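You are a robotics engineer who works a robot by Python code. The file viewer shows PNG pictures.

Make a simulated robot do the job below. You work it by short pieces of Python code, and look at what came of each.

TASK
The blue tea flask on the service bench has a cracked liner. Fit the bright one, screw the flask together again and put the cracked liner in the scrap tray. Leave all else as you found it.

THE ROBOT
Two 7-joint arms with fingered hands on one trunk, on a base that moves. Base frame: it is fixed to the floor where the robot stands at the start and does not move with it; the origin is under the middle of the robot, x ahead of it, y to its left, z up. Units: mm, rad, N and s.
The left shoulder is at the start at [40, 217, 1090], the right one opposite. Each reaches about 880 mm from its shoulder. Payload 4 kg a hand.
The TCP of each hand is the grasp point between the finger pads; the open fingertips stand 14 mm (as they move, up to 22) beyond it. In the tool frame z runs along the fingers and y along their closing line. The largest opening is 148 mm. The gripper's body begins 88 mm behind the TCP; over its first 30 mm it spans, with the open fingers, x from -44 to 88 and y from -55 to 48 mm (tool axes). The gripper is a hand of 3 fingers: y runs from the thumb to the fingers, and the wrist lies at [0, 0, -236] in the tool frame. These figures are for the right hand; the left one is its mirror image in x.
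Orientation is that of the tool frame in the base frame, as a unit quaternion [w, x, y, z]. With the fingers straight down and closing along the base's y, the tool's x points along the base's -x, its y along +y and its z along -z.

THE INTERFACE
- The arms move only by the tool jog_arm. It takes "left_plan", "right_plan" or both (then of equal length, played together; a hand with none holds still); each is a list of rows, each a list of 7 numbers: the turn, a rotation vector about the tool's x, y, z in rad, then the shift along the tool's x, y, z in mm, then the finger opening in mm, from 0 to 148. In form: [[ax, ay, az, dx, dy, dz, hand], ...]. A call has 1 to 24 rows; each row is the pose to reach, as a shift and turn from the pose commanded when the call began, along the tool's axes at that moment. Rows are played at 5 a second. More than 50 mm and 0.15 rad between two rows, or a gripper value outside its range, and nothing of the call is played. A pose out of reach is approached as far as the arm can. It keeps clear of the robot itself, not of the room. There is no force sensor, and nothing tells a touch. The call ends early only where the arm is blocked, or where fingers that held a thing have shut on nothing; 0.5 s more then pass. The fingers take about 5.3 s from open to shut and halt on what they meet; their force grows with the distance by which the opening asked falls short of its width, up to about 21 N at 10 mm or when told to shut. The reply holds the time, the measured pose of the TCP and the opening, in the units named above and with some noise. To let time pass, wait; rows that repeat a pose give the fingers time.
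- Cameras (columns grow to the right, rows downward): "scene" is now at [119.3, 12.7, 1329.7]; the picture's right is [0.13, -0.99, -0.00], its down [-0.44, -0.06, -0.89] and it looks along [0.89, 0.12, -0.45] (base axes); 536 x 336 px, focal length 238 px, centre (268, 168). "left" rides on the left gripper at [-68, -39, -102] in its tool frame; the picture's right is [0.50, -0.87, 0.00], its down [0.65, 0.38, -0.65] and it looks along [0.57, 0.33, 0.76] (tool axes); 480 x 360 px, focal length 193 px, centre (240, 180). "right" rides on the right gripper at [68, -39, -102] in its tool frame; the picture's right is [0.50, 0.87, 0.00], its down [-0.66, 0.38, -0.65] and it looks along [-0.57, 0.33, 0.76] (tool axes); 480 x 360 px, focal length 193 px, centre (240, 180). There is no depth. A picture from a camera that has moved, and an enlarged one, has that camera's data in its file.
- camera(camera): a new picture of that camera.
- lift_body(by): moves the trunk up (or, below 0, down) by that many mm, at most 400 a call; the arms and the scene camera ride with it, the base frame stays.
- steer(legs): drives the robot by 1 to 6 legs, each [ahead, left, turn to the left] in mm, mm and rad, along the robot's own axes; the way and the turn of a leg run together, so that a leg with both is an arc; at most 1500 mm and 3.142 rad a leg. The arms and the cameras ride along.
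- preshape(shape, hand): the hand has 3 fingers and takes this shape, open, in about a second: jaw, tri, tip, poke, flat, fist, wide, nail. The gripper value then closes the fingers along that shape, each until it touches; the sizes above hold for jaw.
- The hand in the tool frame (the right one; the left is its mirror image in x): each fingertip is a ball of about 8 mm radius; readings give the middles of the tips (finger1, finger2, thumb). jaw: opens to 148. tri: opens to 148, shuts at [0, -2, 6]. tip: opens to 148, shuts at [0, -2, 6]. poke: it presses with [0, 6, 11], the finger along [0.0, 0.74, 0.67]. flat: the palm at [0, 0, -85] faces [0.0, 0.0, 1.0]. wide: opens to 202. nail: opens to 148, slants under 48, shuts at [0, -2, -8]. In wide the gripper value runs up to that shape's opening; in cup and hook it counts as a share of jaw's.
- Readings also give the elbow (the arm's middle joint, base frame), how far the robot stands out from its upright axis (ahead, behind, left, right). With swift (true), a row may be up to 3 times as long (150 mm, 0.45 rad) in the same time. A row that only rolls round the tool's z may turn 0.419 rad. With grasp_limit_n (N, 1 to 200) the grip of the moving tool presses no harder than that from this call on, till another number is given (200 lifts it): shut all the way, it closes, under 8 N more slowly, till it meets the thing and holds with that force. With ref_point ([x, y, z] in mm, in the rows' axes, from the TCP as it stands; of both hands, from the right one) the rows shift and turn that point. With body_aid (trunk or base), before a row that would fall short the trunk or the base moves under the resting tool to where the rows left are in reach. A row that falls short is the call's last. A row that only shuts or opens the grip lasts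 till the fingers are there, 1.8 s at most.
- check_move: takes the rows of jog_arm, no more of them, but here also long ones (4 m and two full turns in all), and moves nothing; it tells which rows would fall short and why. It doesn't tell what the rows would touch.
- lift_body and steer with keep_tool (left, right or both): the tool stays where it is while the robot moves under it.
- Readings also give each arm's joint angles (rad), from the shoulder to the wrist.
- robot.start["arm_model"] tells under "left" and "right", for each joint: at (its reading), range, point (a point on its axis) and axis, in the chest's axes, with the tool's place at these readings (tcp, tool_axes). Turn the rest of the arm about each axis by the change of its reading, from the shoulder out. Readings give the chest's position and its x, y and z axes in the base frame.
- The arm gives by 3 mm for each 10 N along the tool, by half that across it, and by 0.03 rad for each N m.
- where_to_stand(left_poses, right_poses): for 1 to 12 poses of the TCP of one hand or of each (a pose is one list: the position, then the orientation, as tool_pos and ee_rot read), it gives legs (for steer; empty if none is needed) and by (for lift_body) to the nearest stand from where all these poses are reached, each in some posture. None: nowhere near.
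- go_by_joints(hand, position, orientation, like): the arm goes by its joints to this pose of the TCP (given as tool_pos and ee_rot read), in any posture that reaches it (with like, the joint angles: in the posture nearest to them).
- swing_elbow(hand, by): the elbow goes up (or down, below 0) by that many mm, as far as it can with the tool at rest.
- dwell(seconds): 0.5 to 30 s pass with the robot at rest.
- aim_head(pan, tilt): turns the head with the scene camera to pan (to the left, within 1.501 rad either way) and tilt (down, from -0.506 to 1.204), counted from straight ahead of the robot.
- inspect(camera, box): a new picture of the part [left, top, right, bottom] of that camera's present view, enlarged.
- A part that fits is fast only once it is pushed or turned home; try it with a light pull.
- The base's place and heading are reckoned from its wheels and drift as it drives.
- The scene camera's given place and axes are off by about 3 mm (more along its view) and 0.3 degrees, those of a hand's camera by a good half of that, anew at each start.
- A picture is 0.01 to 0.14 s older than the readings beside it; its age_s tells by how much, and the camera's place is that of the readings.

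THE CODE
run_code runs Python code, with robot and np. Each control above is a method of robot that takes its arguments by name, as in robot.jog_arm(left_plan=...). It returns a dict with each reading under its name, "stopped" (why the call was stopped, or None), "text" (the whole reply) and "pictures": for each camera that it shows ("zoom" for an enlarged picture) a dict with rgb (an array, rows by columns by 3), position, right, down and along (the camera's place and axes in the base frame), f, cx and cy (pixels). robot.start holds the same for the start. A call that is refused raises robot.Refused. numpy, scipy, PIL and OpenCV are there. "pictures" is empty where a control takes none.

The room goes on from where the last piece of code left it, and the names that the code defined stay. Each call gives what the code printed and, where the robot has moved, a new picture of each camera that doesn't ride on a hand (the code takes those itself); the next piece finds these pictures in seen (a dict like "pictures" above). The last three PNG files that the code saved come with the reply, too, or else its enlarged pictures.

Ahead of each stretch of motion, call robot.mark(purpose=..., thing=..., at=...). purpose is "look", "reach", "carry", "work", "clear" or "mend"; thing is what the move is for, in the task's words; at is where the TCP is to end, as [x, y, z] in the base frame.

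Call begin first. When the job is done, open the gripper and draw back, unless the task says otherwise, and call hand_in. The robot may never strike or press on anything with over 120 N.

Request:
begin()

```text
The code runs in /workdir/runs/start0.
time: 0.0
left_tool_pos: [515.8, 255.2, 1265.8]
left_ee_rot: [0.0, 0.0, 1.0, 0.0]
left_opening: 147.9
left_shape: jaw
left_fingertips: [[-71.6, 41.1, 5.6], [71.0, 42.0, 6.6], [0.8, -81.3, 6.2]]
left_joint angles: [2.512, 0.258, -2.421, 0.67, -1.768, 2.672, -2.477]
left_elbow: [269.7, 289.2, 1368.5]
right_tool_pos: [429.2, -142.7, 1176.4]
right_ee_rot: [-0.001, 0.0, 1.0, 0.0]
right_opening: 148.0
right_shape: jaw
right_fingertips: [[70.9, 40.9, 5.4], [-70.6, 40.4, 6.2], [0.4, -82.2, 6.0]]
right_joint angles: [2.299, 0.501, -1.611, 1.536, -1.845, 2.41, 1.78]
right_elbow: [290.5, -365.6, 1311.8]
trunk travel left (down, up): [-260.0, 246.0]
robot x, y, heading: [1.1, 0.6, 0.004]
stands out: [610.0, 276.0, 364.0, 433.0]
chest position: [4.5, -0.5, 1089.7]
chest axes: [[1.0, 0.0, -0.0043], [0.0, 1.0, 0.0], [0.0043, 0.0, 1.0]]
head pan, tilt: [0.134, 0.459]
at 0 s; pictures: scene
```

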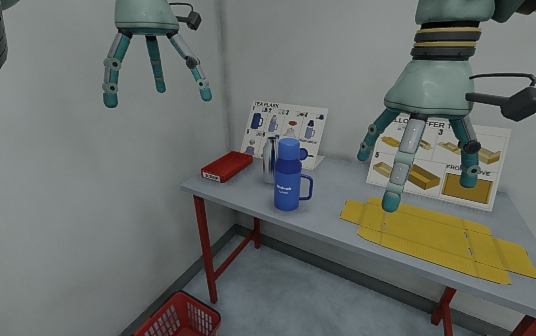

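```python
from PIL import Image
import json
print(robot.start.keys())
print(robot.start['arm_model'])
def save(p,n):
    Image.fromarray(np.array(p['rgb']).astype(np.uint8)).save(n)
def insp(cam,box,n):
    r=robot.inspect(camera=cam,box=box); p=r['pictures']['zoom']; save(p,n); return p
p=insp('scene',[240,95,335,170],'a.png')
print({k:v for k,v in p.items() if k!='rgb'},p['rgb'].shape)
p2=insp('scene',[240,125,340,220],'b.png')
p3=insp('scene',[170,110,350,230],'c.png')
```

```text
dict_keys(['stopped', 'text', 'time', 'left_tool_pos', 'left_ee_rot', 'left_opening', 'left_shape', 'left_fingertips', 'left_joint angles', 'left_elbow', 'right_tool_pos', 'right_ee_rot', 'right_opening', 'right_shape', 'right_fingertips', 'right_joint angles', 'right_elbow', 'trunk travel left (down, up)', 'robot x, y, heading', 'stands out', 'chest position', 'chest axes', 'head pan, tilt', 'pictures', 'arm_model'])
{'left': {'at': [2.51223, 0.25779, -2.42077, 0.67108, -1.76802, 2.67175, -2.47662], 'range': [[-1.15192, 2.96706], [-0.40143, 2.56563], [-2.56563, 2.56563], [0.03491, 2.51327], [-2.86234, 2.86234], [-2.86234, 2.86234], [-3.00197, 3.00197]], 'point': [[35.3, 146.4, 1.0], [35.3, 216.5, 1.0], [97.3, 244.5, 86.9], [263.2, 290.5, 278.3], [335.6, 292.7, 337.9], [502.4, 255.5, 418.3], [502.9, 255.5, 363.3]], 'axis': [[0.0, -1.0, 0.0], [-0.811, 0.0, 0.5851], [-0.5658, -0.2549, -0.7842], [0.4232, 0.7264, -0.5415], [-0.8831, 0.1972, -0.4256], [-0.6854, 0.5344, 0.4946], [-0.0082, 0.0, 1.0]], 'slides': [False, False, False, False, False, False, False], 'tcp': [504.4, 255.5, 182.6], 'tool_axes': [[-1.0, 0.0002, -0.0082], [0.0002, 1.0, 0.0], [0.0082, 0.0, -1.0]]}, 'right': {'at': [2.29773, 0.50073, -1.61076, 1.53537, -1.84411, 2.40978, 1.78024], 'range': [[-1.15192, 2.96706], [-0.40143, 2.56563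], [-2.56563, 2.56563], [0.03491, 2.51327], [-2.86234, 2.86234], [-2.86234, 2.86234], [-3.00197, 3.00197]], 'point': [[35.3, -146.4, 1.0], [35.3, -216.6, 1.0], [106.8, -269.2, 65.2], [285.3, -365.6, 223.7], [340.6, -304.6, 268.6], [417.4, -142.3, 327.4], [417.8, -142.3, 272.4]], 'axis': [[0.0, -1.0, 0.0], [0.6678, 0.0, -0.7443], [0.6529, -0.4801, 0.5858], [-0.653, 0.035, 0.7565], [0.4066, 0.8589, 0.3112], [-0.1767, 0.8474, -0.5008], [0.0071, 0.0008, -1.0]], 'slides': [False, False, False, False, False, False, False], 'tcp': [419.1, -142.1, 91.7], 'tool_axes': [[-1.0, -0.0003, -0.0071], [-0.0003, 1.0, 0.0008], [0.0071, 0.0008, -1.0]]}}
{'position': array([ 119.3,   12.7, 1329.7]), 'right': array([ 1.34e-01, -9.91e-01, -6.00e-04]), 'down': array([-0.4425, -0.0593, -0.8948]), 'along': array([ 0.8867,  0.1201, -0.4465]), 'f': 1065.5, 'cx': 180.6, 'cy': 327.0, 'age_s': 0.016} (336, 536, 3)
at 0 s; pictures: a.png, b.png, c.png
```

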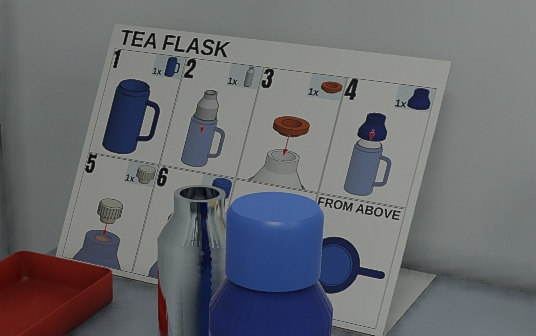

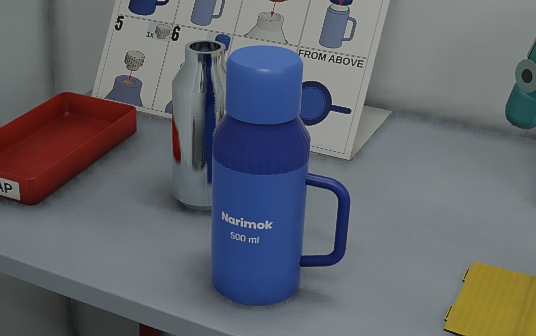

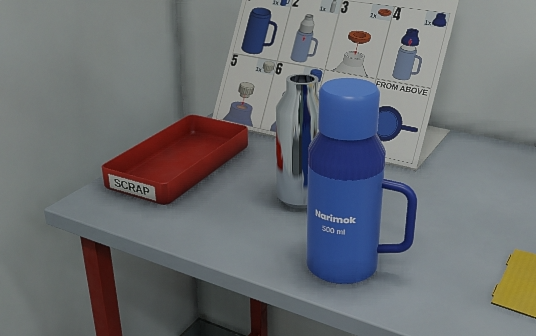

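```python
def up(p,n,s=2):
    im=Image.fromarray(np.array(p['rgb']).astype(np.uint8)); im=im.resize((int(im.width*s),int(im.height*s)),Image.LANCZOS); im.save(n)
p=insp('scene',[245,98,335,154],'a.png'); up(p,'a.png')
L0=robot.camera(camera='left')['pictures']['left']; up(L0,'b.png')
R0=robot.camera(camera='right')['pictures']['right']; up(R0,'c.png')
S0=robot.start['pictures']['scene']
for q in (L0,R0,S0): print({k:v for k,v in q.items() if k!='rgb'})
```

```text
{'position': array([ 582.4,  217.8, 1368.5]), 'right': array([-0.4998, -0.8661,  0.0018]), 'down': array([-0.6553,  0.3795,  0.6531]), 'along': array([-0.5665,  0.3253, -0.7572]), 'f': 192.8, 'cx': 240.0, 'cy': 180.0, 'age_s': 0.022}
{'position': array([ 363.2, -182.1, 1279.4]), 'right': array([-5.010e-01,  8.655e-01, -3.000e-04]), 'down': array([0.6548, 0.3793, 0.6538]), 'along': array([ 0.5659,  0.3274, -0.7567]), 'f': 192.8, 'cx': 240.0, 'cy': 180.0, 'age_s': 0.024}
{'position': array([ 119.3,   12.7, 1329.7]), 'right': array([ 1.34e-01, -9.91e-01, -6.00e-04]), 'down': array([-0.4425, -0.0593, -0.8948]), 'along': array([ 0.8867,  0.1201, -0.4465]), 'f': 237.8, 'cx': 268.0, 'cy': 168.0, 'age_s': 0.016}
at 0 s; pictures: a.png, b.png, c.png
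```

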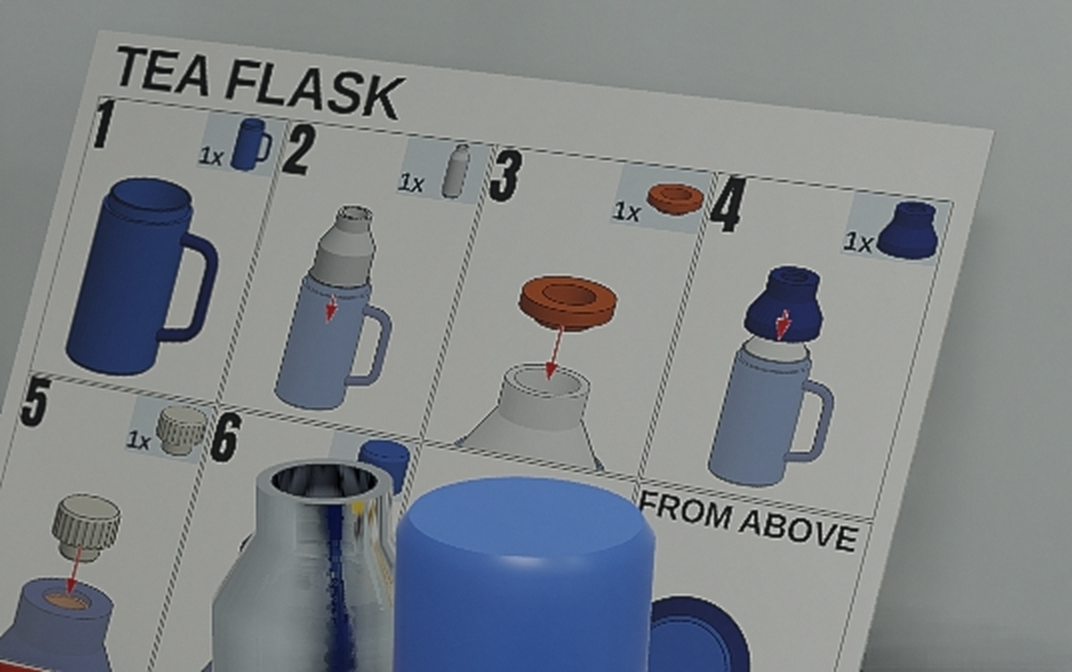

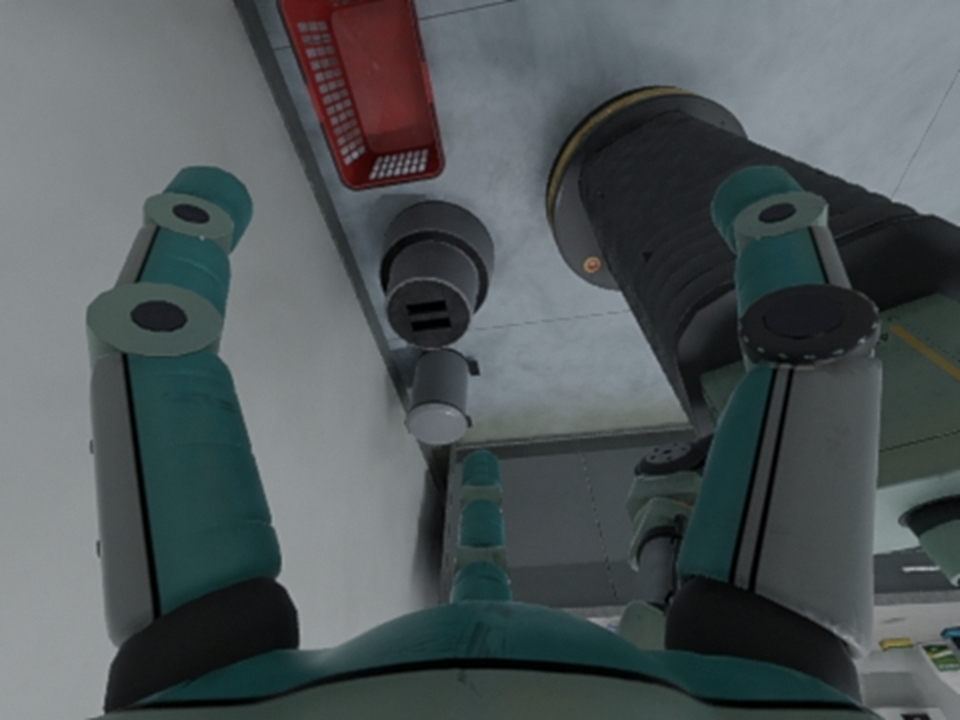

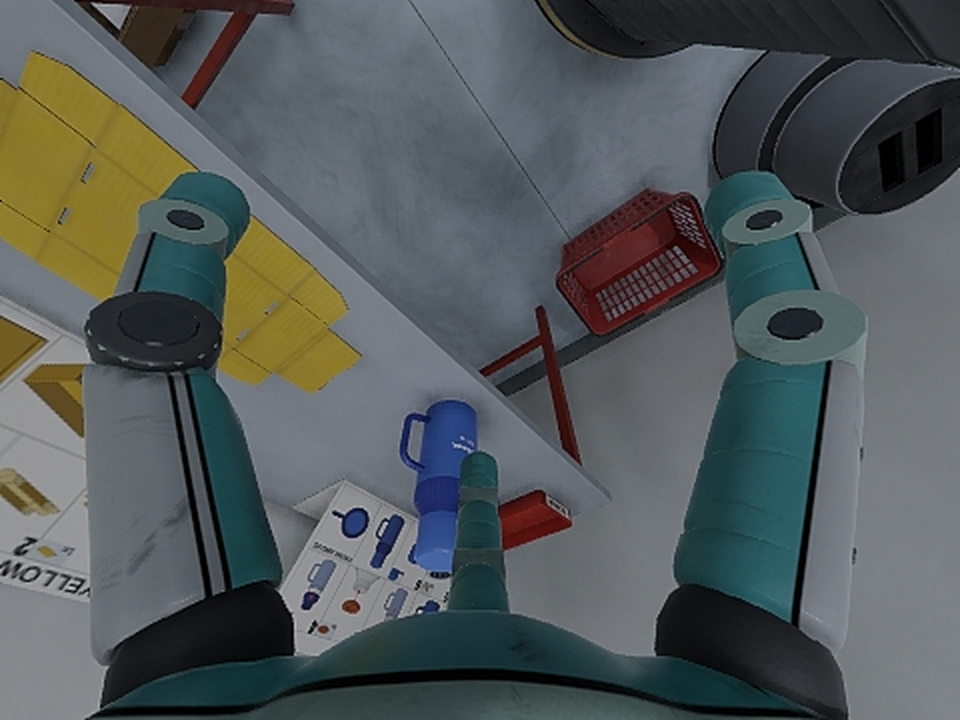

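```python
pa=insp('right',[130,230,250,330],'a.png'); 
Image.fromarray(np.array(pa['rgb']).astype(np.uint8)).rotate(180).resize((960,720),Image.LANCZOS).save('a.png')
pb=insp('right',[150,160,320,300],'b.png'); up(pb,'b.png')
up(S0,'c.png')
def ray(p,u,v):
    d=np.array(p['along'])+np.array(p['right'])*(u-p['cx'])/p['f']+np.array(p['down'])*(v-p['cy'])/p['f']
    return np.array(p['position'],float),d/np.linalg.norm(d)
def tri(*obs):
    A=np.zeros((3,3));b=np.zeros(3);rs=[]
    for p,u,v in obs:
        o,d=ray(p,u,v);M=np.eye(3)-np.outer(d,d);A+=M;b+=M@o;rs.append((o,M))
    x=np.linalg.solve(A,b)
    return x.round(1),[round(float(np.linalg.norm(M@(x-o))),1) for o,M in rs]
def onz(p,u,v,z):
    o,d=ray(p,u,v);return (o+d*(z-o[2])/d[2]).round(1)
def proj(p,x):
    d=np.array(x,float)-p['position'];z=d@p['along']
    return np.stack([p['cx']+p['f']*(d@p['right'])/z,p['cy']+p['f']*(d@p['down'])/z],-1)
print(tri((S0,181,184),(R0,305.5,248.5)))
print(tri((S0,340,217.5),(R0,181,177.5)))
print(tri((S0,347,200),(R0,155,196.5)))
```

```text
(array([919.2, 486.2, 822. ]), [5.6, 5.6])
(array([ 800. , -145.5,  811.7]), [2.1, 2.1])
(array([ 963.4, -197.5,  780.5]), [0.0, 0.0])
at 0 s; pictures: a.png, b.png, c.png
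```

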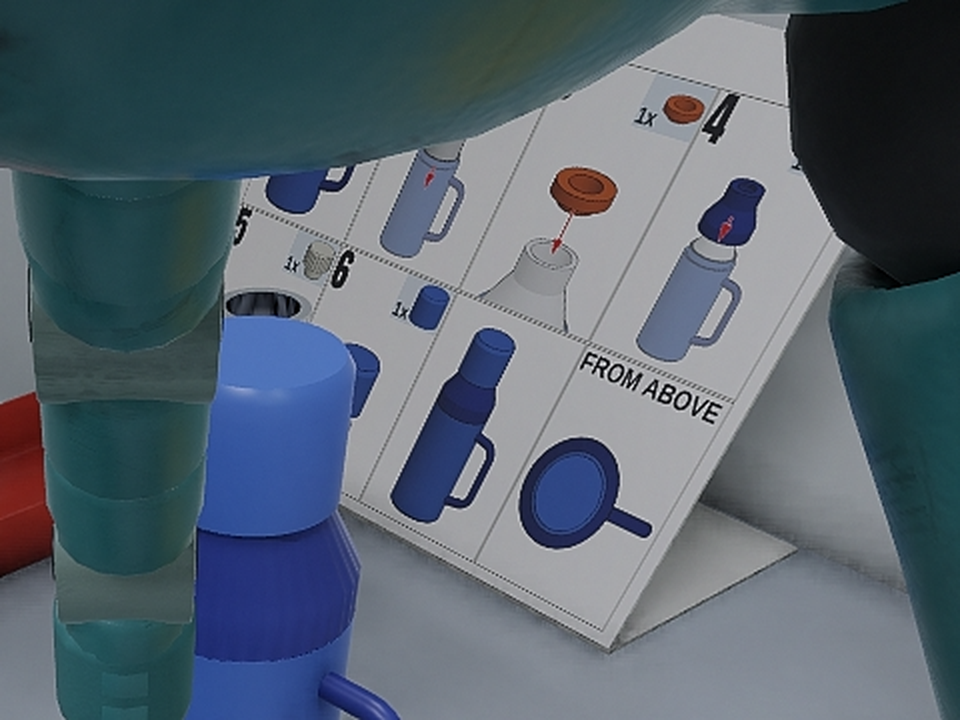

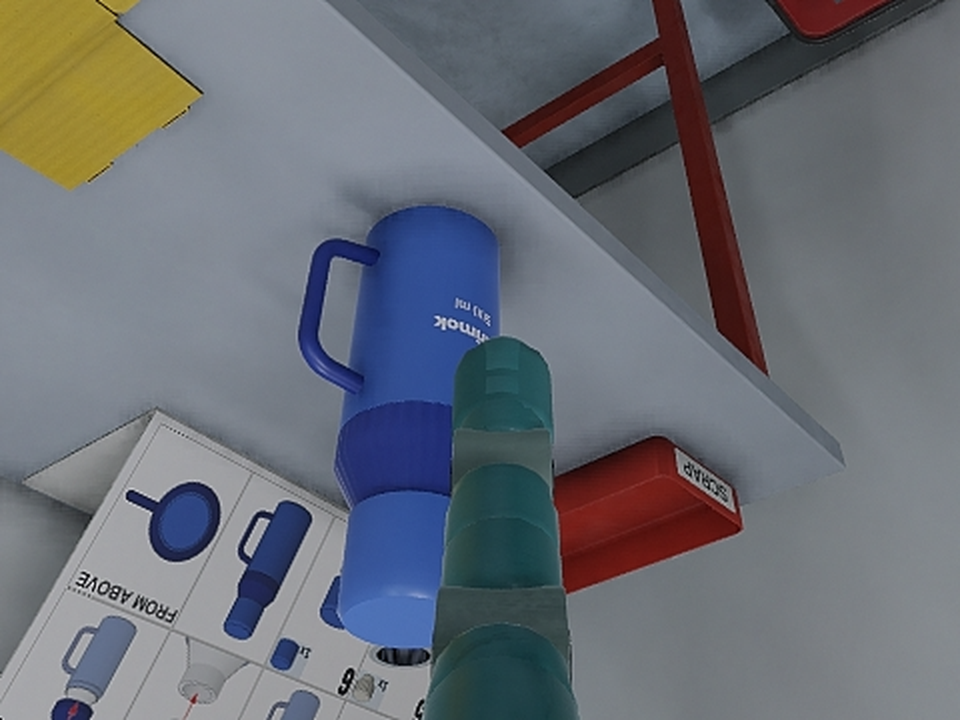

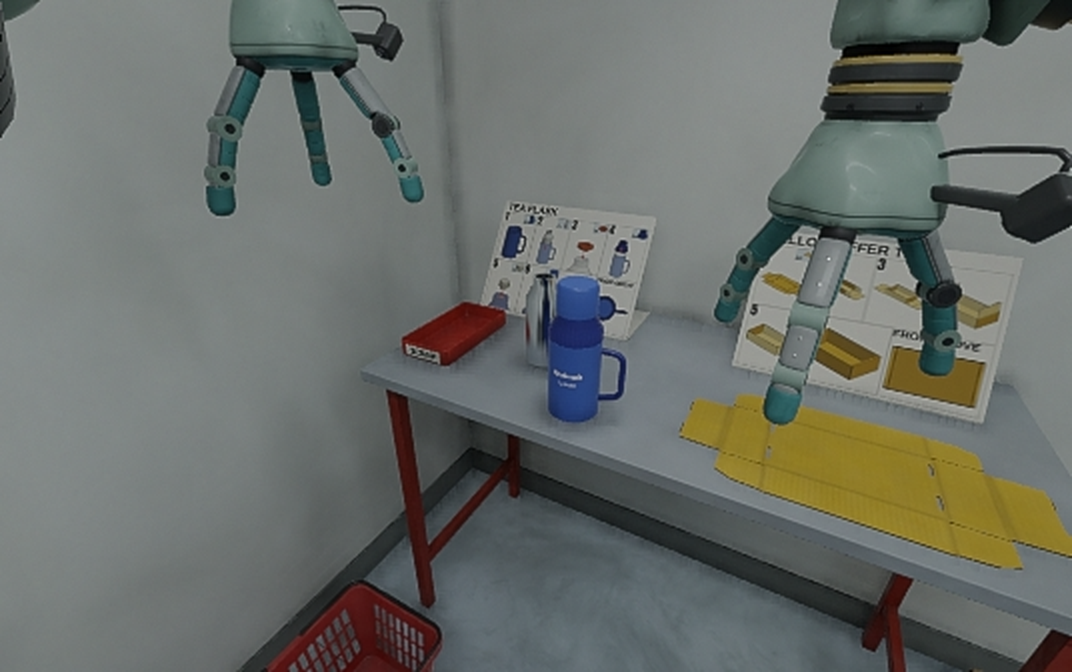

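```python
s1=insp('scene',[300,150,389,206],'a.png'); 
s2=insp('scene',[300,180,389,236],'b.png'); 
s3=insp('scene',[170,145,259,201],'c.png'); 
up(s1,'a.png');up(s2,'b.png');up(s3,'c.png')
print({k:v for k,v in pb.items() if k!='rgb'})
```

```text
{'position': array([ 363.2, -182.1, 1279.4]), 'right': array([-5.010e-01,  8.655e-01, -3.000e-04]), 'down': array([0.6548, 0.3793, 0.6538]), 'along': array([ 0.5659,  0.3274, -0.7567]), 'f': 495.8, 'cx': 252.9, 'cy': 51.4, 'age_s': 0.024}
at 0 s; pictures: a.png, b.png, c.png
```

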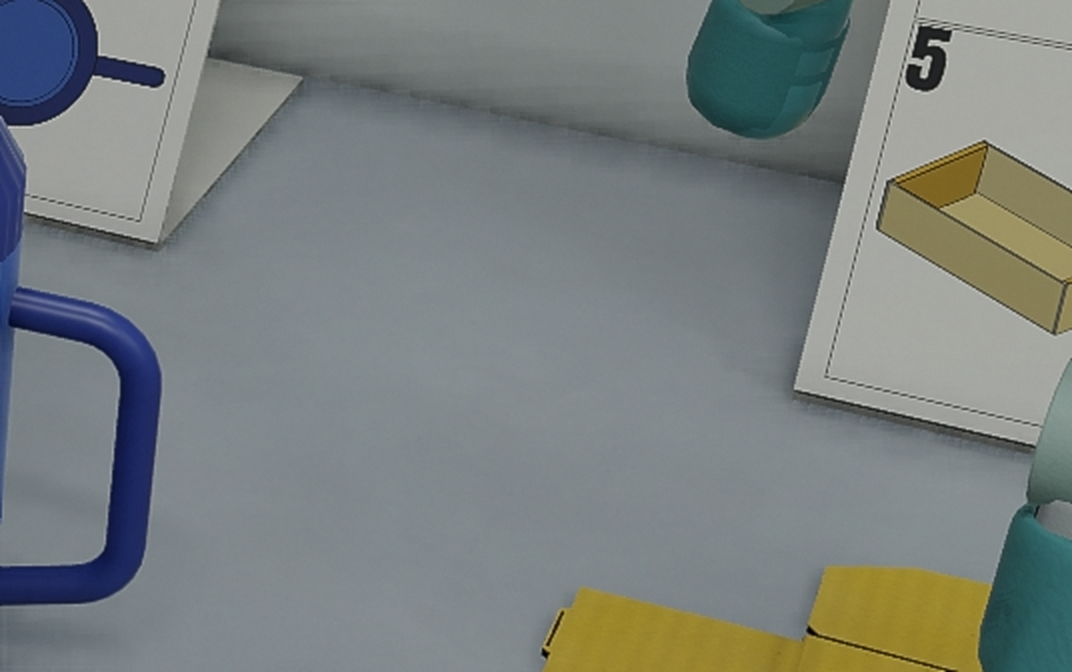

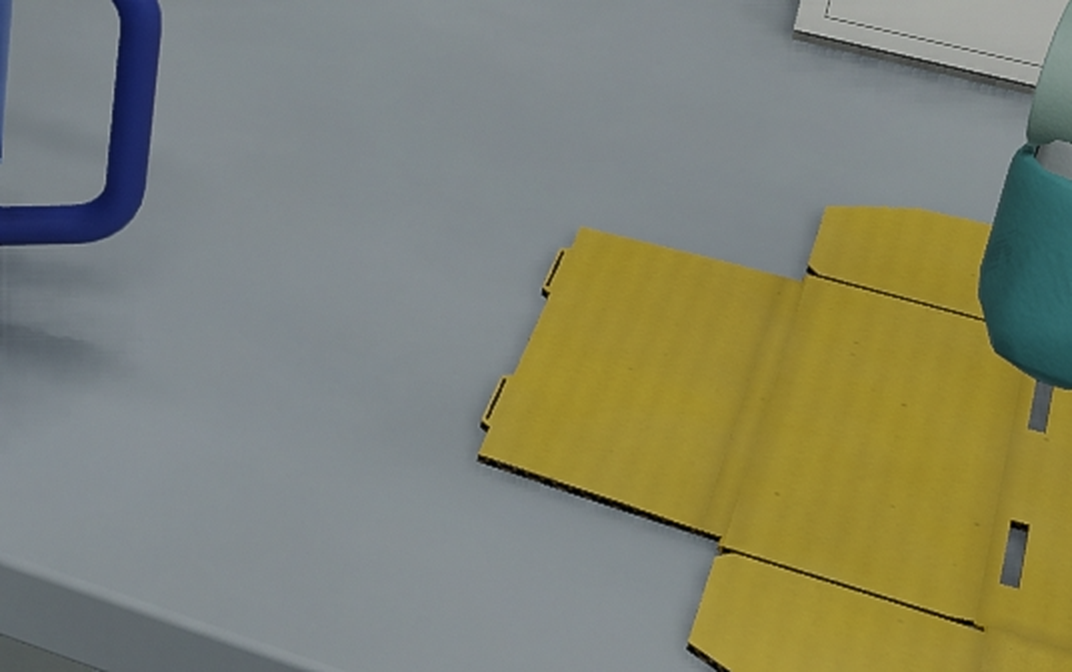

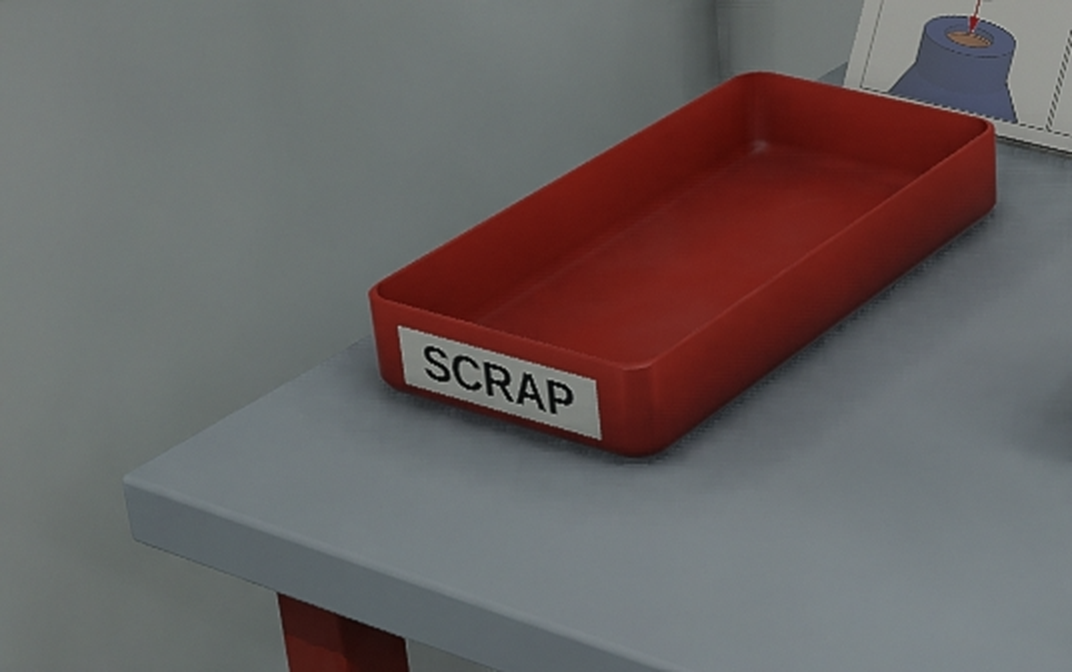

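```python
def t2(*obs): return tri(*[(p,u/2,v/2) for p,u,v in obs])
print('card br',t2((s1,159,243),(pb,157,409)))
print('card back',t2((s1,303,77),(pb,23,482)))
print('yel near',t2((s2,478,457),(pb,203,94)))
print('yel far',t2((s2,582,227),(pb,72,190)))
print('tab corner',t2((s3,123,479),(pb,846,465)))
print('tab corner low',t2((s3,134,539),(pb,838,441)))
print('label br',t2((s3,601,439),(pb,675,448)))
print('label tr',t2((s3,596,380),(pb,679,476)))
print('label tl',t2((s3,398,326),(pb,737,513)))
```

```text
card br (array([1156.9,  -64.8,  811.4]), [1.6, 1.6])
card back (array([1341.3, -135.7,  809. ]), [2.9, 2.9])
yel near (array([ 806. , -144.8,  806.3]), [0.3, 0.3])
yel far (array([ 934.5, -194.4,  805.1]), [0.3, 0.3])
tab corner (array([925.2, 495.1, 819.6]), [0.0, 0.0])
tab corner low (array([928.4, 497.1, 793.4]), [0.4, 0.4])
label br (array([966. , 334.7, 826.9]), [1.9, 1.9])
label tr (array([964.8, 333.8, 852.4]), [2.7, 2.7])
label tl (array([990.8, 416.2, 853.6]), [1.7, 1.7])
at 0 s; pictures: none, as the robot has not moved
```

```python
zt=808
print('edge',onz(s3,123/2,479/2,zt),onz(s3,690/2,670/2,zt),onz(s2,0,560/2,zt),onz(S0,535,307,zt))
print('wall floor',onz(S0,262/2,671/2,0),onz(S0,473/2,465/2,0),onz(S0,860/2,622/2,0))
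print('wall floor R',onz(R0,505/2,396/2,0),onz(R0,600/2,345/2,0))
print('leg',onz(S0,428/2,605/2,0),onz(R0,541/2,309/2,0))
print('basket',t2((S0,360,581),(R0,600,336)),t2((S0,441,630),(R0,556,275)))
print('basket R',[onz(R0,u/2,v/2,230) for u,v in [(600,336),(556,275),(690,192),(722,268)]])
print('bin R',[onz(R0,u/2,v/2,0) for u,v in [(712,150),(760,60)]])
print('base R',[onz(R0,u/2,v/2,100) for u,v in [(537,5),(580,48),(640,57),(690,45)]])
f1=insp('scene',[225,130,360,215],'a.png'); up(f1,'a.png',2)
print('tray',[onz(s3,u/2,v/2,zt+40) for u,v in [(368,292),(645,372),(1000,122),(757,68)]])
```

```text
edge [943.6 506.  808. ] [854.1 270.3 808. ] [741.2  -8.5 808. ] [ 537.9 -539.7  808. ]
wall floor [734.2 814.7   0. ] [1564.4  466.7    0. ] [1080.3 -784.7    0. ]
wall floor R [1456.6  588.3    0. ] [992.1 769.8   0. ]
leg [965.3 447.7   0. ] [970.2 446.3   0. ]
basket (array([833.3, 547.5, 265.2]), [0.7, 0.7]) (array([743.7, 306.4, 245.4]), [14.1, 14.1])
basket R [array([849.1, 572.1, 230. ]), array([739.2, 300.6, 230. ]), array([371. , 456.1, 230. ]), array([472.7, 714.6, 230. ])]
bin R [array([257.3, 555.4,   0. ]), array([ 52.5, 485.9,   0. ])]
base R [array([266.8, -90. , 100. ]), array([277.1,  42.6, 100. ]), array([217.9, 178.5, 100. ]), array([142.2, 264.6, 100. ])]
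tray [array([1022.4,  440.7,  848. ]), array([975.4, 319.2, 848. ]), array([1210.8,  236.6,  848. ]), array([1255.5,  354.7,  848. ])]
at 0 s; pictures: a.png
```

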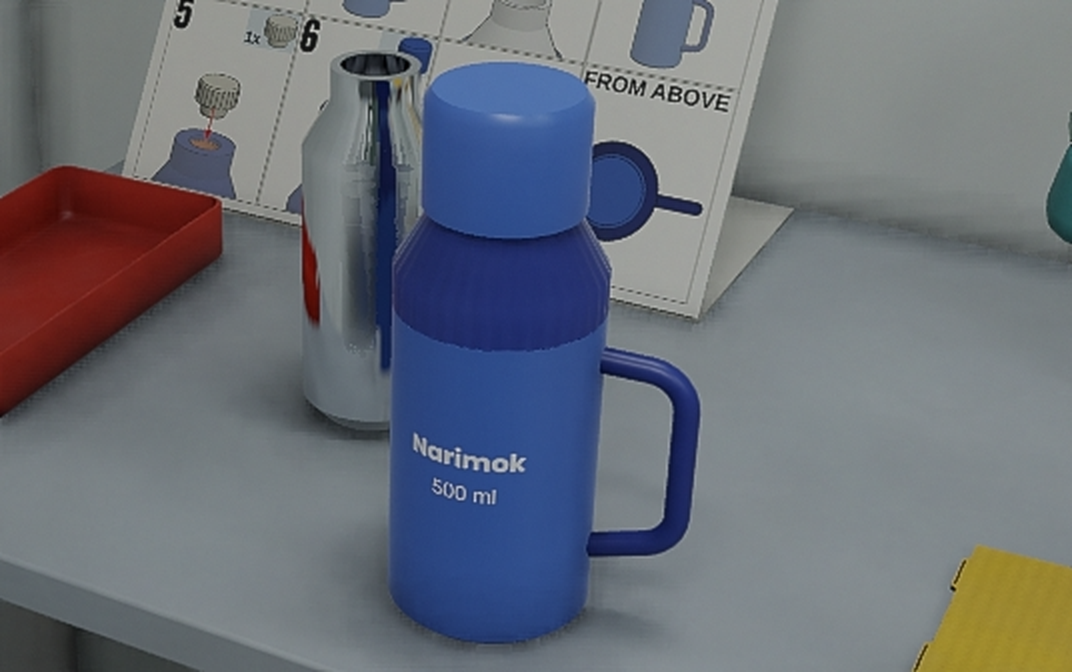

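```python
from PIL import ImageDraw
import cv2
from scipy.spatial.transform import Rotation as Rot, Slerp
from scipy.optimize import least_squares
def circ(c,r,z,n=72):
    t=np.linspace(0,2*np.pi,n+1);return np.stack([c[0]+r*np.cos(t),c[1]+r*np.sin(t),np.full(n+1,z)],1)
def overlay(p,curves,n,s=2):
    im=Image.fromarray(np.array(p['rgb']).astype(np.uint8)); im=im.resize((im.width*s,im.height*s),Image.LANCZOS);d=ImageDraw.Draw(im)
    for c in curves:
        q=proj(p,c)*s
        for a in q: d.ellipse([a[0]-.7,a[1]-.7,a[0]+.7,a[1]+.7],fill=(255,255,0))
    im.save(n)
def fitcirc(p,pts,z,s=2):
    P=np.array([onz(p,u/s,v/s,z)[:2] for u,v in pts])
    A=np.c_[2*P,np.ones(len(P))];x=np.linalg.lstsq(A,(P**2).sum(1),rcond=None)[0]
    return x[:2].round(1),round(float(np.sqrt(x[2]+x[0]**2+x[1]**2)),1)
print('base',fitcirc(f1,[(391,590),(410,617),(450,637),(490,642),(540,635),(575,615),(587,592)],zt+4))
for z in (1030,1040,1050,1060): print(z,'cup',fitcirc(f1,[(430,90),(510,62),(588,88),(505,116),(455,70),(565,108)],z))
print('liner base',fitcirc(f1,[(303,385),(320,408),(350,419),(385,421)],zt+10))
for z in (980,990,1000,1010): print(z,'liner',fitcirc(f1,[(331,64),(375,50),(421,64),(375,80)],z))
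F=np.array([873,50])
overlay(f1,[circ(F,44,zt+4),circ(F,44,zt+145),circ(F,44,zt+168),circ(F,33,zt+192),circ(F,33,zt+240)],'a.png')
overlay(pb,[circ(F,44,zt+4),circ(F,44,zt+145),circ(F,44,zt+168),circ(F,33,zt+192),circ(F,33,zt+240)],'b.png')
```

```text
base (array([859.8,  43.6]), 46.6)
1030 cup (array([942. ,  46.5]), 35.7)
1040 cup (array([914.5,  45.4]), 34.6)
1050 cup (array([887.1,  44.3]), 33.4)
1060 cup (array([859.6,  43.1]), 32.2)
liner base (array([1033.4,  117.7]), 40.6)
980 liner (array([1107.3,  127.5]), 25.0)
990 liner (array([1079. ,  124.3]), 24.3)
1000 liner (array([1050.7,  121. ]), 23.6)
1010 liner (array([1022.5,  117.7]), 22.9)
at 0 s; pictures: a.png, b.png
```

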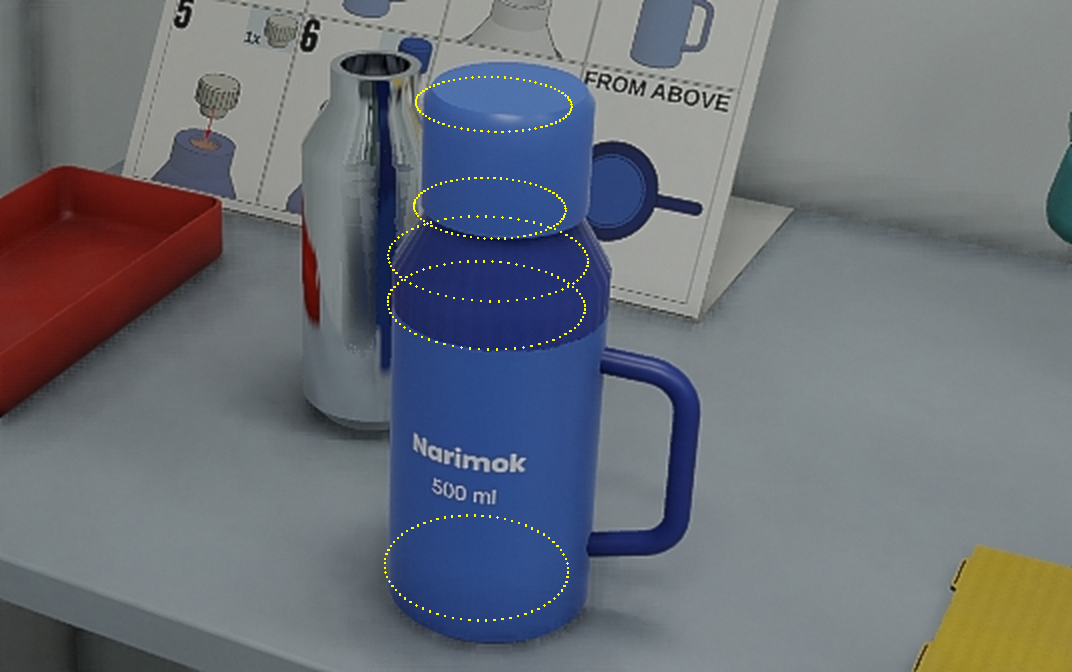

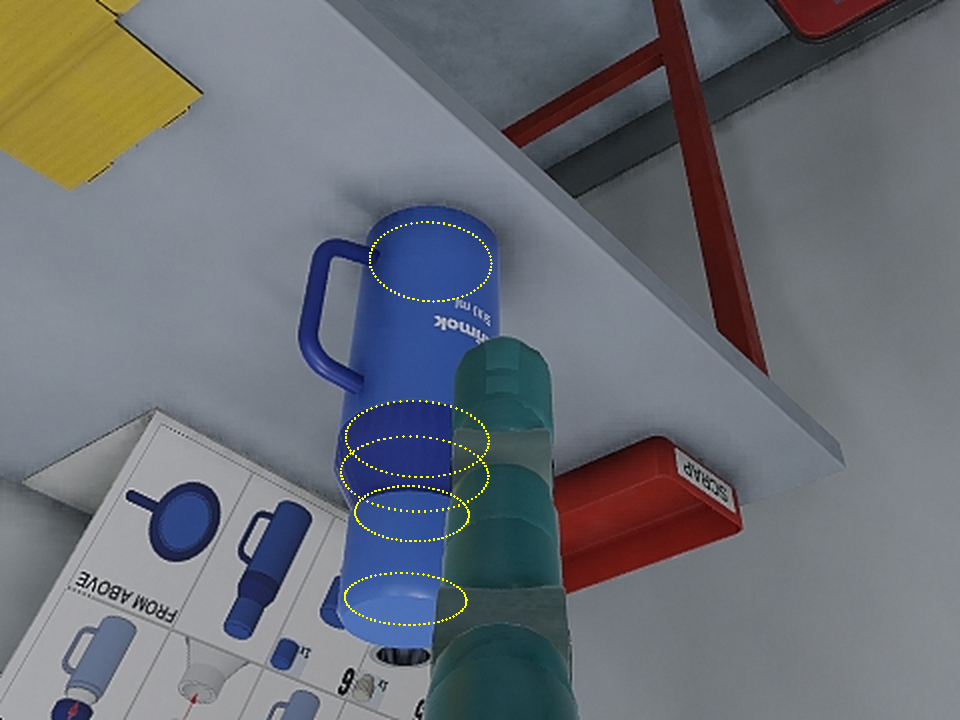

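```python
F=np.array([860,43.5])
cv=[circ(F,47,zt+4),circ(F,47,zt+153),circ(F,47,zt+172),circ(F,35.5,zt+199),circ(F,35.5,zt+248),circ(F,32,zt+252)]
N=np.array([1033,118])
cv+=[circ(N,39,zt+10),circ(N,39,zt+150),circ(N,23,zt+180),circ(N,23,zt+198)]
overlay(f1,cv,'a.png'); overlay(pb,cv,'b.png')
h1=insp('scene',[70,0,250,115],'c.png'); up(h1,'c.png')
```

```text
at 0 s; pictures: a.png, b.png, c.png
```

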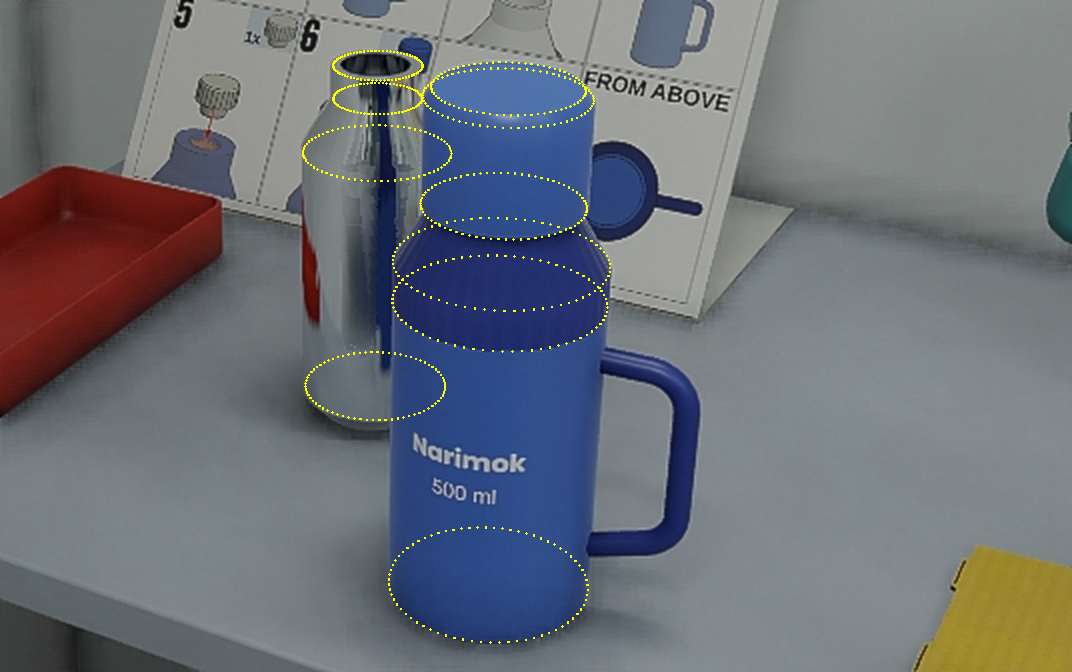

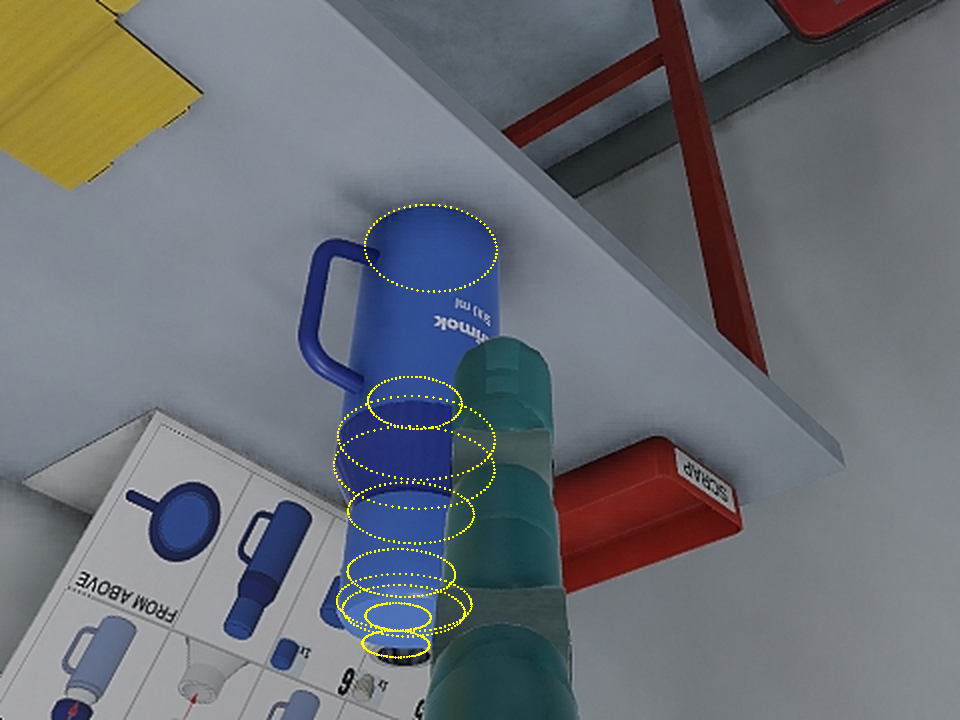

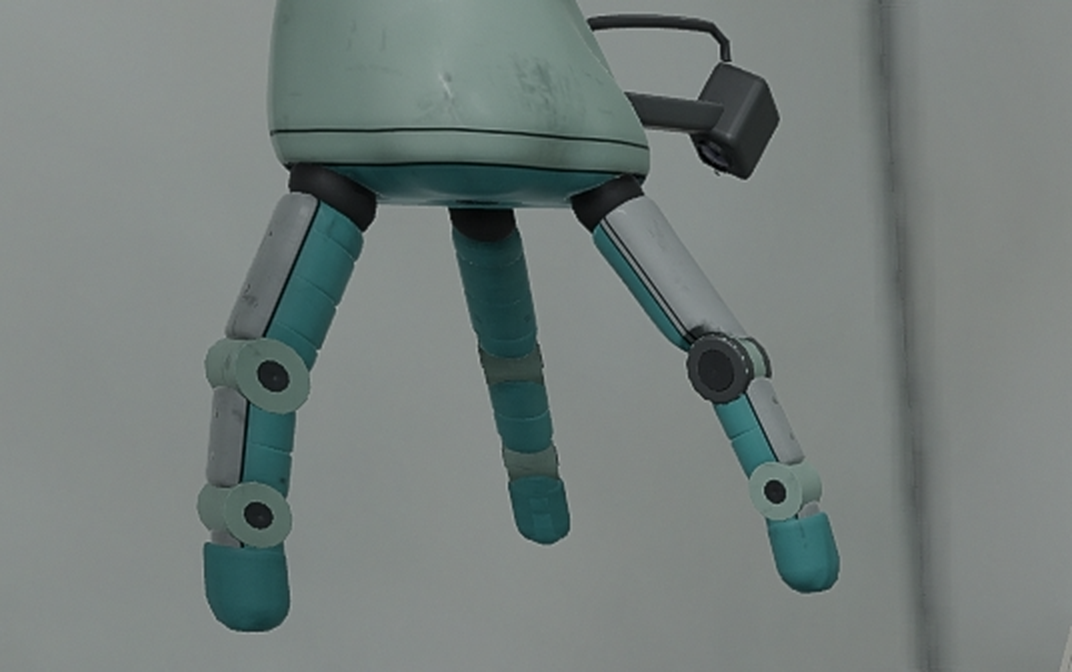

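```python
print('handle low attach',t2((f1,589,545),(pb,376,258)))
print('handle up attach',t2((f1,603,360),(pb,358,384)))
print('handle low bend',t2((f1,668,535),(pb,328,250)))
print('handle up bend',t2((f1,677,385),(pb,310,347)))
th=-0.37; U=np.array([np.cos(th),np.sin(th),0]); V=np.array([-np.sin(th),np.cos(th),0])
def bf(x): x=np.array(x,float); return (round(x[0]*U[0]+x[1]*U[1]),round(x[0]*V[0]+x[1]*V[1]))
print('basket corners',t2((L0,443,175),(R0,692,192)),t2((L0,347,190),(R0,724,270)))
print([bf(onz(L0,u/2,v/2,250)) for u,v in [(445,170),(413,0),(345,188)]])
print('bin',[bf(onz(L0,u/2,v/2,z)) for z in (0,300) for u,v in [(494,255),(438,200),(380,260),(480,220)]])
print('base',[bf(onz(L0,u/2,v/2,100)) for u,v in [(546,200),(570,135),(640,88),(600,288)]])
AM=robot.start['arm_model']
def fk(side,q,pts=False):
    m=AM[side];R=np.eye(3);t=np.zeros(3);P=[]
    for i in range(7):
        a=np.array(m['axis'][i]);a/=np.linalg.norm(a);p=np.array(m['point'][i])
        P.append(R@p+t)
        Ri=Rot.from_rotvec(a*(q[i]-m['at'][i])).as_matrix()
        t=R@(p-Ri@p)+t;R=R@Ri
    x=R@np.array(m['tcp'])+t;T=R@np.array(m['tool_axes']).T
    return (x,T,np.array(P)) if pts else (x,T)
for s in ('left','right'):
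    x,T=fk(s,robot.start[s+'_joint angles']);C=np.array(robot.start['chest axes']).T
    print(C@x+robot.start['chest position'],robot.start[s+'_tool_pos'])
```

```text
handle low attach (array([847.2,  -2. , 846.7]), [1.0, 1.0])
handle up attach (array([848.7,  -2.5, 942.3]), [1.2, 1.2])
handle low bend (array([843. , -36.7, 858. ]), [0.9, 0.9])
handle up bend (array([846.8, -35.7, 931.4]), [0.6, 0.6])
basket corners (array([367.6, 456.4, 237.7]), [0.9, 0.9]) (array([470.9, 703.5, 255.7]), [0.5, 0.5])
[(191, 549), (529, 545), (189, 832)]
bin [(-191, 459), (40, 623), (-144, 893), (-51, 491), (-47, 449), (133, 577), (-11, 788), (62, 474)]
base [(18, 267), (191, 190), (275, 3), (-335, 80)]
[ 509.78912762  255.20260651 1270.19858982] [515.8, 255.2, 1265.8]
[ 423.94323362 -142.81888403 1179.94911295] [429.2, -142.7, 1176.4]
at 0 s; pictures: none, as the robot has not moved
```

```python
def Rz(a): return Rot.from_rotvec([0,0,a]).as_matrix()
DOWN=np.array([[-1,0,0],[0,1,0],[0,0,-1]],float)
def Rdown(yaw): return Rz(yaw)@DOWN
def Rside(a,pitch=0.0):
    z=np.array([np.cos(a)*np.cos(pitch),np.sin(a)*np.cos(pitch),-np.sin(pitch)])
    r=np.array([np.sin(a),-np.cos(a),0]); d=np.cross(z,r)
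    R=np.stack([r,d,z],1)     # x right, y down
    return R@Rz(-np.pi/6)     # finger1 (30 deg) points right
def ik(side,x,R,q0,w=0.02):
    rg=np.array(AM[side]['range']);q0=np.clip(np.array(q0,float),rg[:,0]+1e-3,rg[:,1]-1e-3)
    def f(q):
        xx,T=fk(side,q)
        return np.r_[(xx-x)/100,Rot.from_matrix(T@R.T).as_rotvec()*3,w*(q-q0)]
    s=least_squares(f,q0,bounds=(rg[:,0],rg[:,1]))
    return s.x,float(np.linalg.norm(s.fun[:6])*100)
def track(side,q,x1,R1,n=12):
    x0,R0_=fk(side,q);rv=Rot.from_matrix(R0_.T@R1).as_rotvec();em=0
    for k in range(1,n+1):
        q,e=ik(side,x0+(x1-x0)*k/n,R0_@Rot.from_rotvec(rv*k/n).as_matrix(),q);em=max(em,e)
    return q,em
np.set_printoptions(precision=2,suppress=True,linewidth=160)
for lift in (0,150):
  B=np.array([340,220,1090+lift])
  print('lift',lift)
  q=robot.start['left_joint angles']
  for nm,x in [('cup',(786,352,1035)),('park',(790,540,825)),('over',(786,352,1180)),('trayhi',(850,715,1080)),('tray',(850,715,1000)),('liner',(920,484,1000)),('linerhi',(900,460,1180))]:
    q,e=track('left',q,np.array(x)-B,Rdown(0),6);print(nm,q,round(e,1),fk('left',q,1)[2][3]+B)
  q=robot.start['right_joint angles']
  for nm,x in [('pre',(690,308,900)),('grip',(790,335,886))]:
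    q,e=track('right',q,np.array(x)-B,Rside(np.radians(15)),16);print(nm,q,round(e,1),fk('right',q,1)[2][3]+B)
```

```text
lift 0
cup [ 2.14  0.54 -1.8   1.78 -1.68  1.88 -0.99] 0.0 [ 655.47  598.91 1262.56]
park [ 1.83  0.98 -2.04  1.9  -1.96  1.54 -1.15] 0.0 [ 595.51  725.98 1135.93]
over [ 2.4   0.42 -1.87  1.42 -1.62  2.21 -1.39] 0.0 [ 612.96  558.59 1341.83]
trayhi [ 2.33  0.84 -2.31  1.   -1.85  2.15 -2.3 ] 0.0 [ 577.63  692.84 1257.33]
tray [ 2.21  0.95 -2.23  1.18 -1.84  1.96 -2.09] 0.0 [ 571.38  720.1  1215.23]
liner [ 2.04  0.56 -2.02  1.21 -1.74  1.88 -1.62] 0.0 [ 669.22  607.01 1228.28]
linerhi [ 2.32  0.32 -2.2   0.79 -1.72  2.35 -2.1 ] 0.0 [ 646.37  527.92 1320.07]
pre [ 2.36 -0.4  -2.04  2.44 -2.86  1.98  1.64] 146.1 [ 613.77  170.75 1313.31]
grip [ 2.23 -0.4  -2.25  2.12 -2.86  1.71  1.61] 136.5 [ 643.65  167.63 1278.92]
lift 150
cup [ 1.85  0.57 -1.86  1.94 -1.88  1.63 -0.74] 0.1 [ 688.48  608.78 1321.9 ]
park [ 1.48  0.91 -2.05  1.75 -2.08  1.22 -1.01] 0.0 [ 619.61  707.38 1205.69]
over [ 2.13  0.54 -1.8   1.79 -1.69  1.87 -0.98] 0.0 [ 656.95  599.75 1409.32]
trayhi [ 2.06  1.02 -2.16  1.27 -1.85  1.81 -1.97] 0.0 [ 571.44  733.8  1327.31]
tray [ 1.88  1.04 -2.12  1.3  -1.82  1.61 -1.86] 0.0 [ 576.86  738.69 1289.63]
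liner [ 1.78  0.61 -1.99  1.32 -1.8   1.59 -1.4 ] 0.0 [ 685.53  624.1  1294.61]
linerhi [ 2.11  0.55 -2.01  1.28 -1.72  1.93 -1.56] 0.0 [ 660.83  603.49 1398.77]
pre [ 1.98 -0.4  -2.26  2.18 -2.86  1.8   1.58] 224.0 [ 682.07  167.43 1356.25]
grip [ 1.86 -0.4  -2.41  1.82 -2.86  1.55  1.55] 200.7 [ 696.48  164.5  1312.98]
at 0 s; pictures: none, as the robot has not moved
```

```python
rng=np.random.default_rng(0)
def allik(side,x,R,n=25):
    rg=np.array(AM[side]['range']);out=[]
    for i in range(n):
        q,e=ik(side,x,R,rng.uniform(rg[:,0],rg[:,1]),w=0.003)
        if e<1: out.append(q)
    return sorted(out,key=lambda q:(np.sign(q[5]),fk(side,q,1)[2][3][2]))
B=np.array([340,220,1090+130])
for q in allik('right',np.array((790,335,886))-B,Rside(np.radians(15)),40):
    P=fk('right',q,1)[2]+B
    print(q,P[3].round(),P[5].round())
```

```text
[-0.02 -0.09 -0.89  1.72 -1.17 -0.75 -2.24] [387.  58. 859.] [562. 274. 886.]
[ 0.24  0.06 -1.24  1.72 -0.88 -1.2  -1.96] [474.  10. 868.] [562. 274. 886.]
[-0.23 -0.31 -0.59  1.72 -1.43 -0.3  -2.48] [322. 131. 882.] [562. 274. 886.]
[-0.28 -0.39 -0.5   1.72 -1.52 -0.17 -2.54] [309. 156. 894.] [562. 274. 886.]
[-0.29 -0.4  -0.48  1.72 -1.53 -0.15 -2.54] [308. 159. 896.] [562. 274. 886.]
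[-0.29 -0.4  -0.48  1.72 -1.53 -0.15 -2.54] [308. 159. 896.] [562. 274. 886.]
[-0.29 -0.4  -0.48  1.72 -1.53 -0.15 -2.54] [308. 159. 896.] [562. 274. 886.]
[-0.29 -0.4  -0.48  1.72 -1.53 -0.15 -2.54] [308. 159. 896.] [562. 274. 886.]
[ 0.49  0.1  -1.55  1.72 -0.6  -1.56 -1.69] [549.  -5. 898.] [562. 274. 886.]
[ 0.69  0.08 -1.8   1.72 -0.34 -1.85 -1.42] [603.   2. 934.] [562. 274. 886.]
[ 1.13 -0.17 -2.38  1.72  0.6  -2.51 -0.49] [ 688.   86. 1049.] [562. 274. 886.]
[ 0.24  0.06 -1.24  1.72  1.6   1.2   0.52] [474.   9. 868.] [562. 274. 886.]
[-0.15 -0.21 -0.71  1.72  1.57  0.49  0.51] [345.  99. 868.] [562. 274. 886.]
[ 0.42  0.1  -1.47  1.72  1.61  1.47  0.53] [530.  -4. 889.] [562. 274. 886.]
[-0.28 -0.39 -0.5   1.72  1.54  0.17  0.52] [310. 155. 894.] [562. 274. 886.]
[-0.29 -0.4  -0.48  1.72  1.53  0.15  0.53] [308. 159. 896.] [562. 274. 886.]
[ 0.61  0.1  -1.7   1.72  1.63  1.74  0.54] [584.  -3. 920.] [562. 274. 886.]
[ 0.63  0.09 -1.73  1.72  1.63  1.77  0.55] [590.  -1. 924.] [562. 274. 886.]
[ 1.07 -0.11 -2.29  1.72  1.72  2.42  0.63] [ 682.   67. 1030.] [562. 274. 886.]
at 0 s; pictures: none, as the robot has not moved
```

```python
def quat(R): q=Rot.from_matrix(R).as_quat(); return [float(q[3]),float(q[0]),float(q[1]),float(q[2])]
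def mat(q): return Rot.from_quat([q[1],q[2],q[3],q[0]]).as_matrix()
a=np.radians(18)
# poses relative to the robot, as if the trunk were 150 higher
for x in ([481,140,736],[430,123,750],[410,117,765],[380,107,765]):
    r=robot.where_to_stand(right_poses=[x+quat(Rside(a))]); print(x,r['text'][:300])
r=robot.where_to_stand(left_poses=[[620,254,850]+quat(Rdown(0)),[550,485,850]+quat(Rdown(0)),[486,122,1040]+quat(Rdown(0)),[490,320,675]+quat(Rdown(0))]);print(r['text'][:300])
q1,e=ik('right',np.array([410,117,765-1090.]),Rside(a),[0.42,0.1,-1.47,1.72,1.61,1.47,0.53]);print(q1,e,fk('right',q1,1)[2])
q0=np.array(robot.start['right_joint angles'])
for t in np.linspace(0,1,9): print(fk('right',q0+(q1-q0)*t)[0]+[0,0,1240])
```

```text
[481, 140, 736] legs: []
by: 0.0
[430, 123, 750] legs: [[-75.0, 0.0, 0.0]]
by: 0.0
[410, 117, 765] legs: [[-75.0, 0.0, 0.0]]
by: 0.0
[380, 107, 765] legs: []
by: -200.0
legs: [[75.0, 0.0, 0.0]]
by: 0.0
[ 0.37  0.13 -1.5   1.84  1.58  1.48  0.46] 0.003853179948991614 [[  35.3  -146.4     1.  ]
 [  35.3  -216.6     1.  ]
 [  74.89 -230.87 -100.14]
 [ 170.56 -234.43 -339.12]
 [ 183.15 -142.59 -353.28]
 [ 185.82   44.2  -324.98]
 [ 238.14   61.17 -324.95]]
[ 419.05 -142.32 1332.05]
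[ 354.05  -84.91 1262.03]
[ 290.14  -43.88 1249.02]
[ 264.14  -17.73 1274.66]
[ 292.93   -1.09 1300.36]
[ 363.31   13.97 1284.62]
[ 435.85   35.6  1204.02]
[ 462.44   69.55 1067.43]
[410. 117. 915.]
at 0 s; pictures: scene
```

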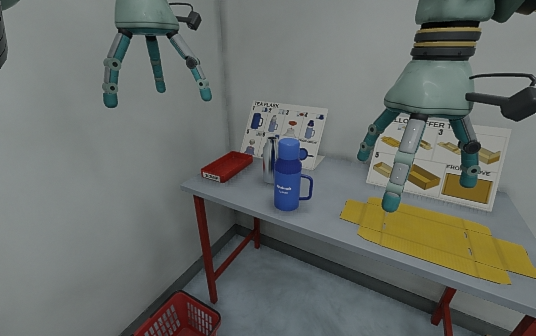

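```python
def ok(side,x,R):
    r=robot.where_to_stand(**{side+'_poses':[[float(v) for v in x]+quat(R)]}); return (r.get('legs'),r.get('by'))
for x in ([620,254,850],[600,254,850],[580,254,850],[550,485,850],[530,470,850],[486,122,1040],[490,320,675],[620,254,910],[600,244,1090]):
    print('L',x,ok('left',x,Rdown(0)))
for z in (736,786,836,886):
  print('R',z,[(x,ok('right',[x,130,z],Rside(np.radians(20)))==([],0.0)) for x in (410,425,440,455,470)])
```

```text
L [620, 254, 850] ([[75.0, 0.0, 0.0]], 0.0)
L [600, 254, 850] ([[75.0, 0.0, 0.0]], 0.0)
L [580, 254, 850] ([[75.0, 0.0, 0.0]], 0.0)
L [550, 485, 850] ([[75.0, 0.0, 0.0]], 0.0)
L [530, 470, 850] ([[75.0, 0.0, 0.0]], 0.0)
L [486, 122, 1040] ([], 0.0)
L [490, 320, 675] ([], 0.0)
L [620, 254, 910] ([[75.0, 0.0, 0.0]], 0.0)
L [600, 244, 1090] ([[75.0, 0.0, 0.0]], 100.0)
R 736 [(410, False), (425, False), (440, False), (455, False), (470, True)]
R 786 [(410, False), (425, False), (440, False), (455, False), (470, True)]
R 836 [(410, False), (425, False), (440, True), (455, True), (470, True)]
R 886 [(410, True), (425, True), (440, True), (455, True), (470, True)]
at 0 s; pictures: scene
```

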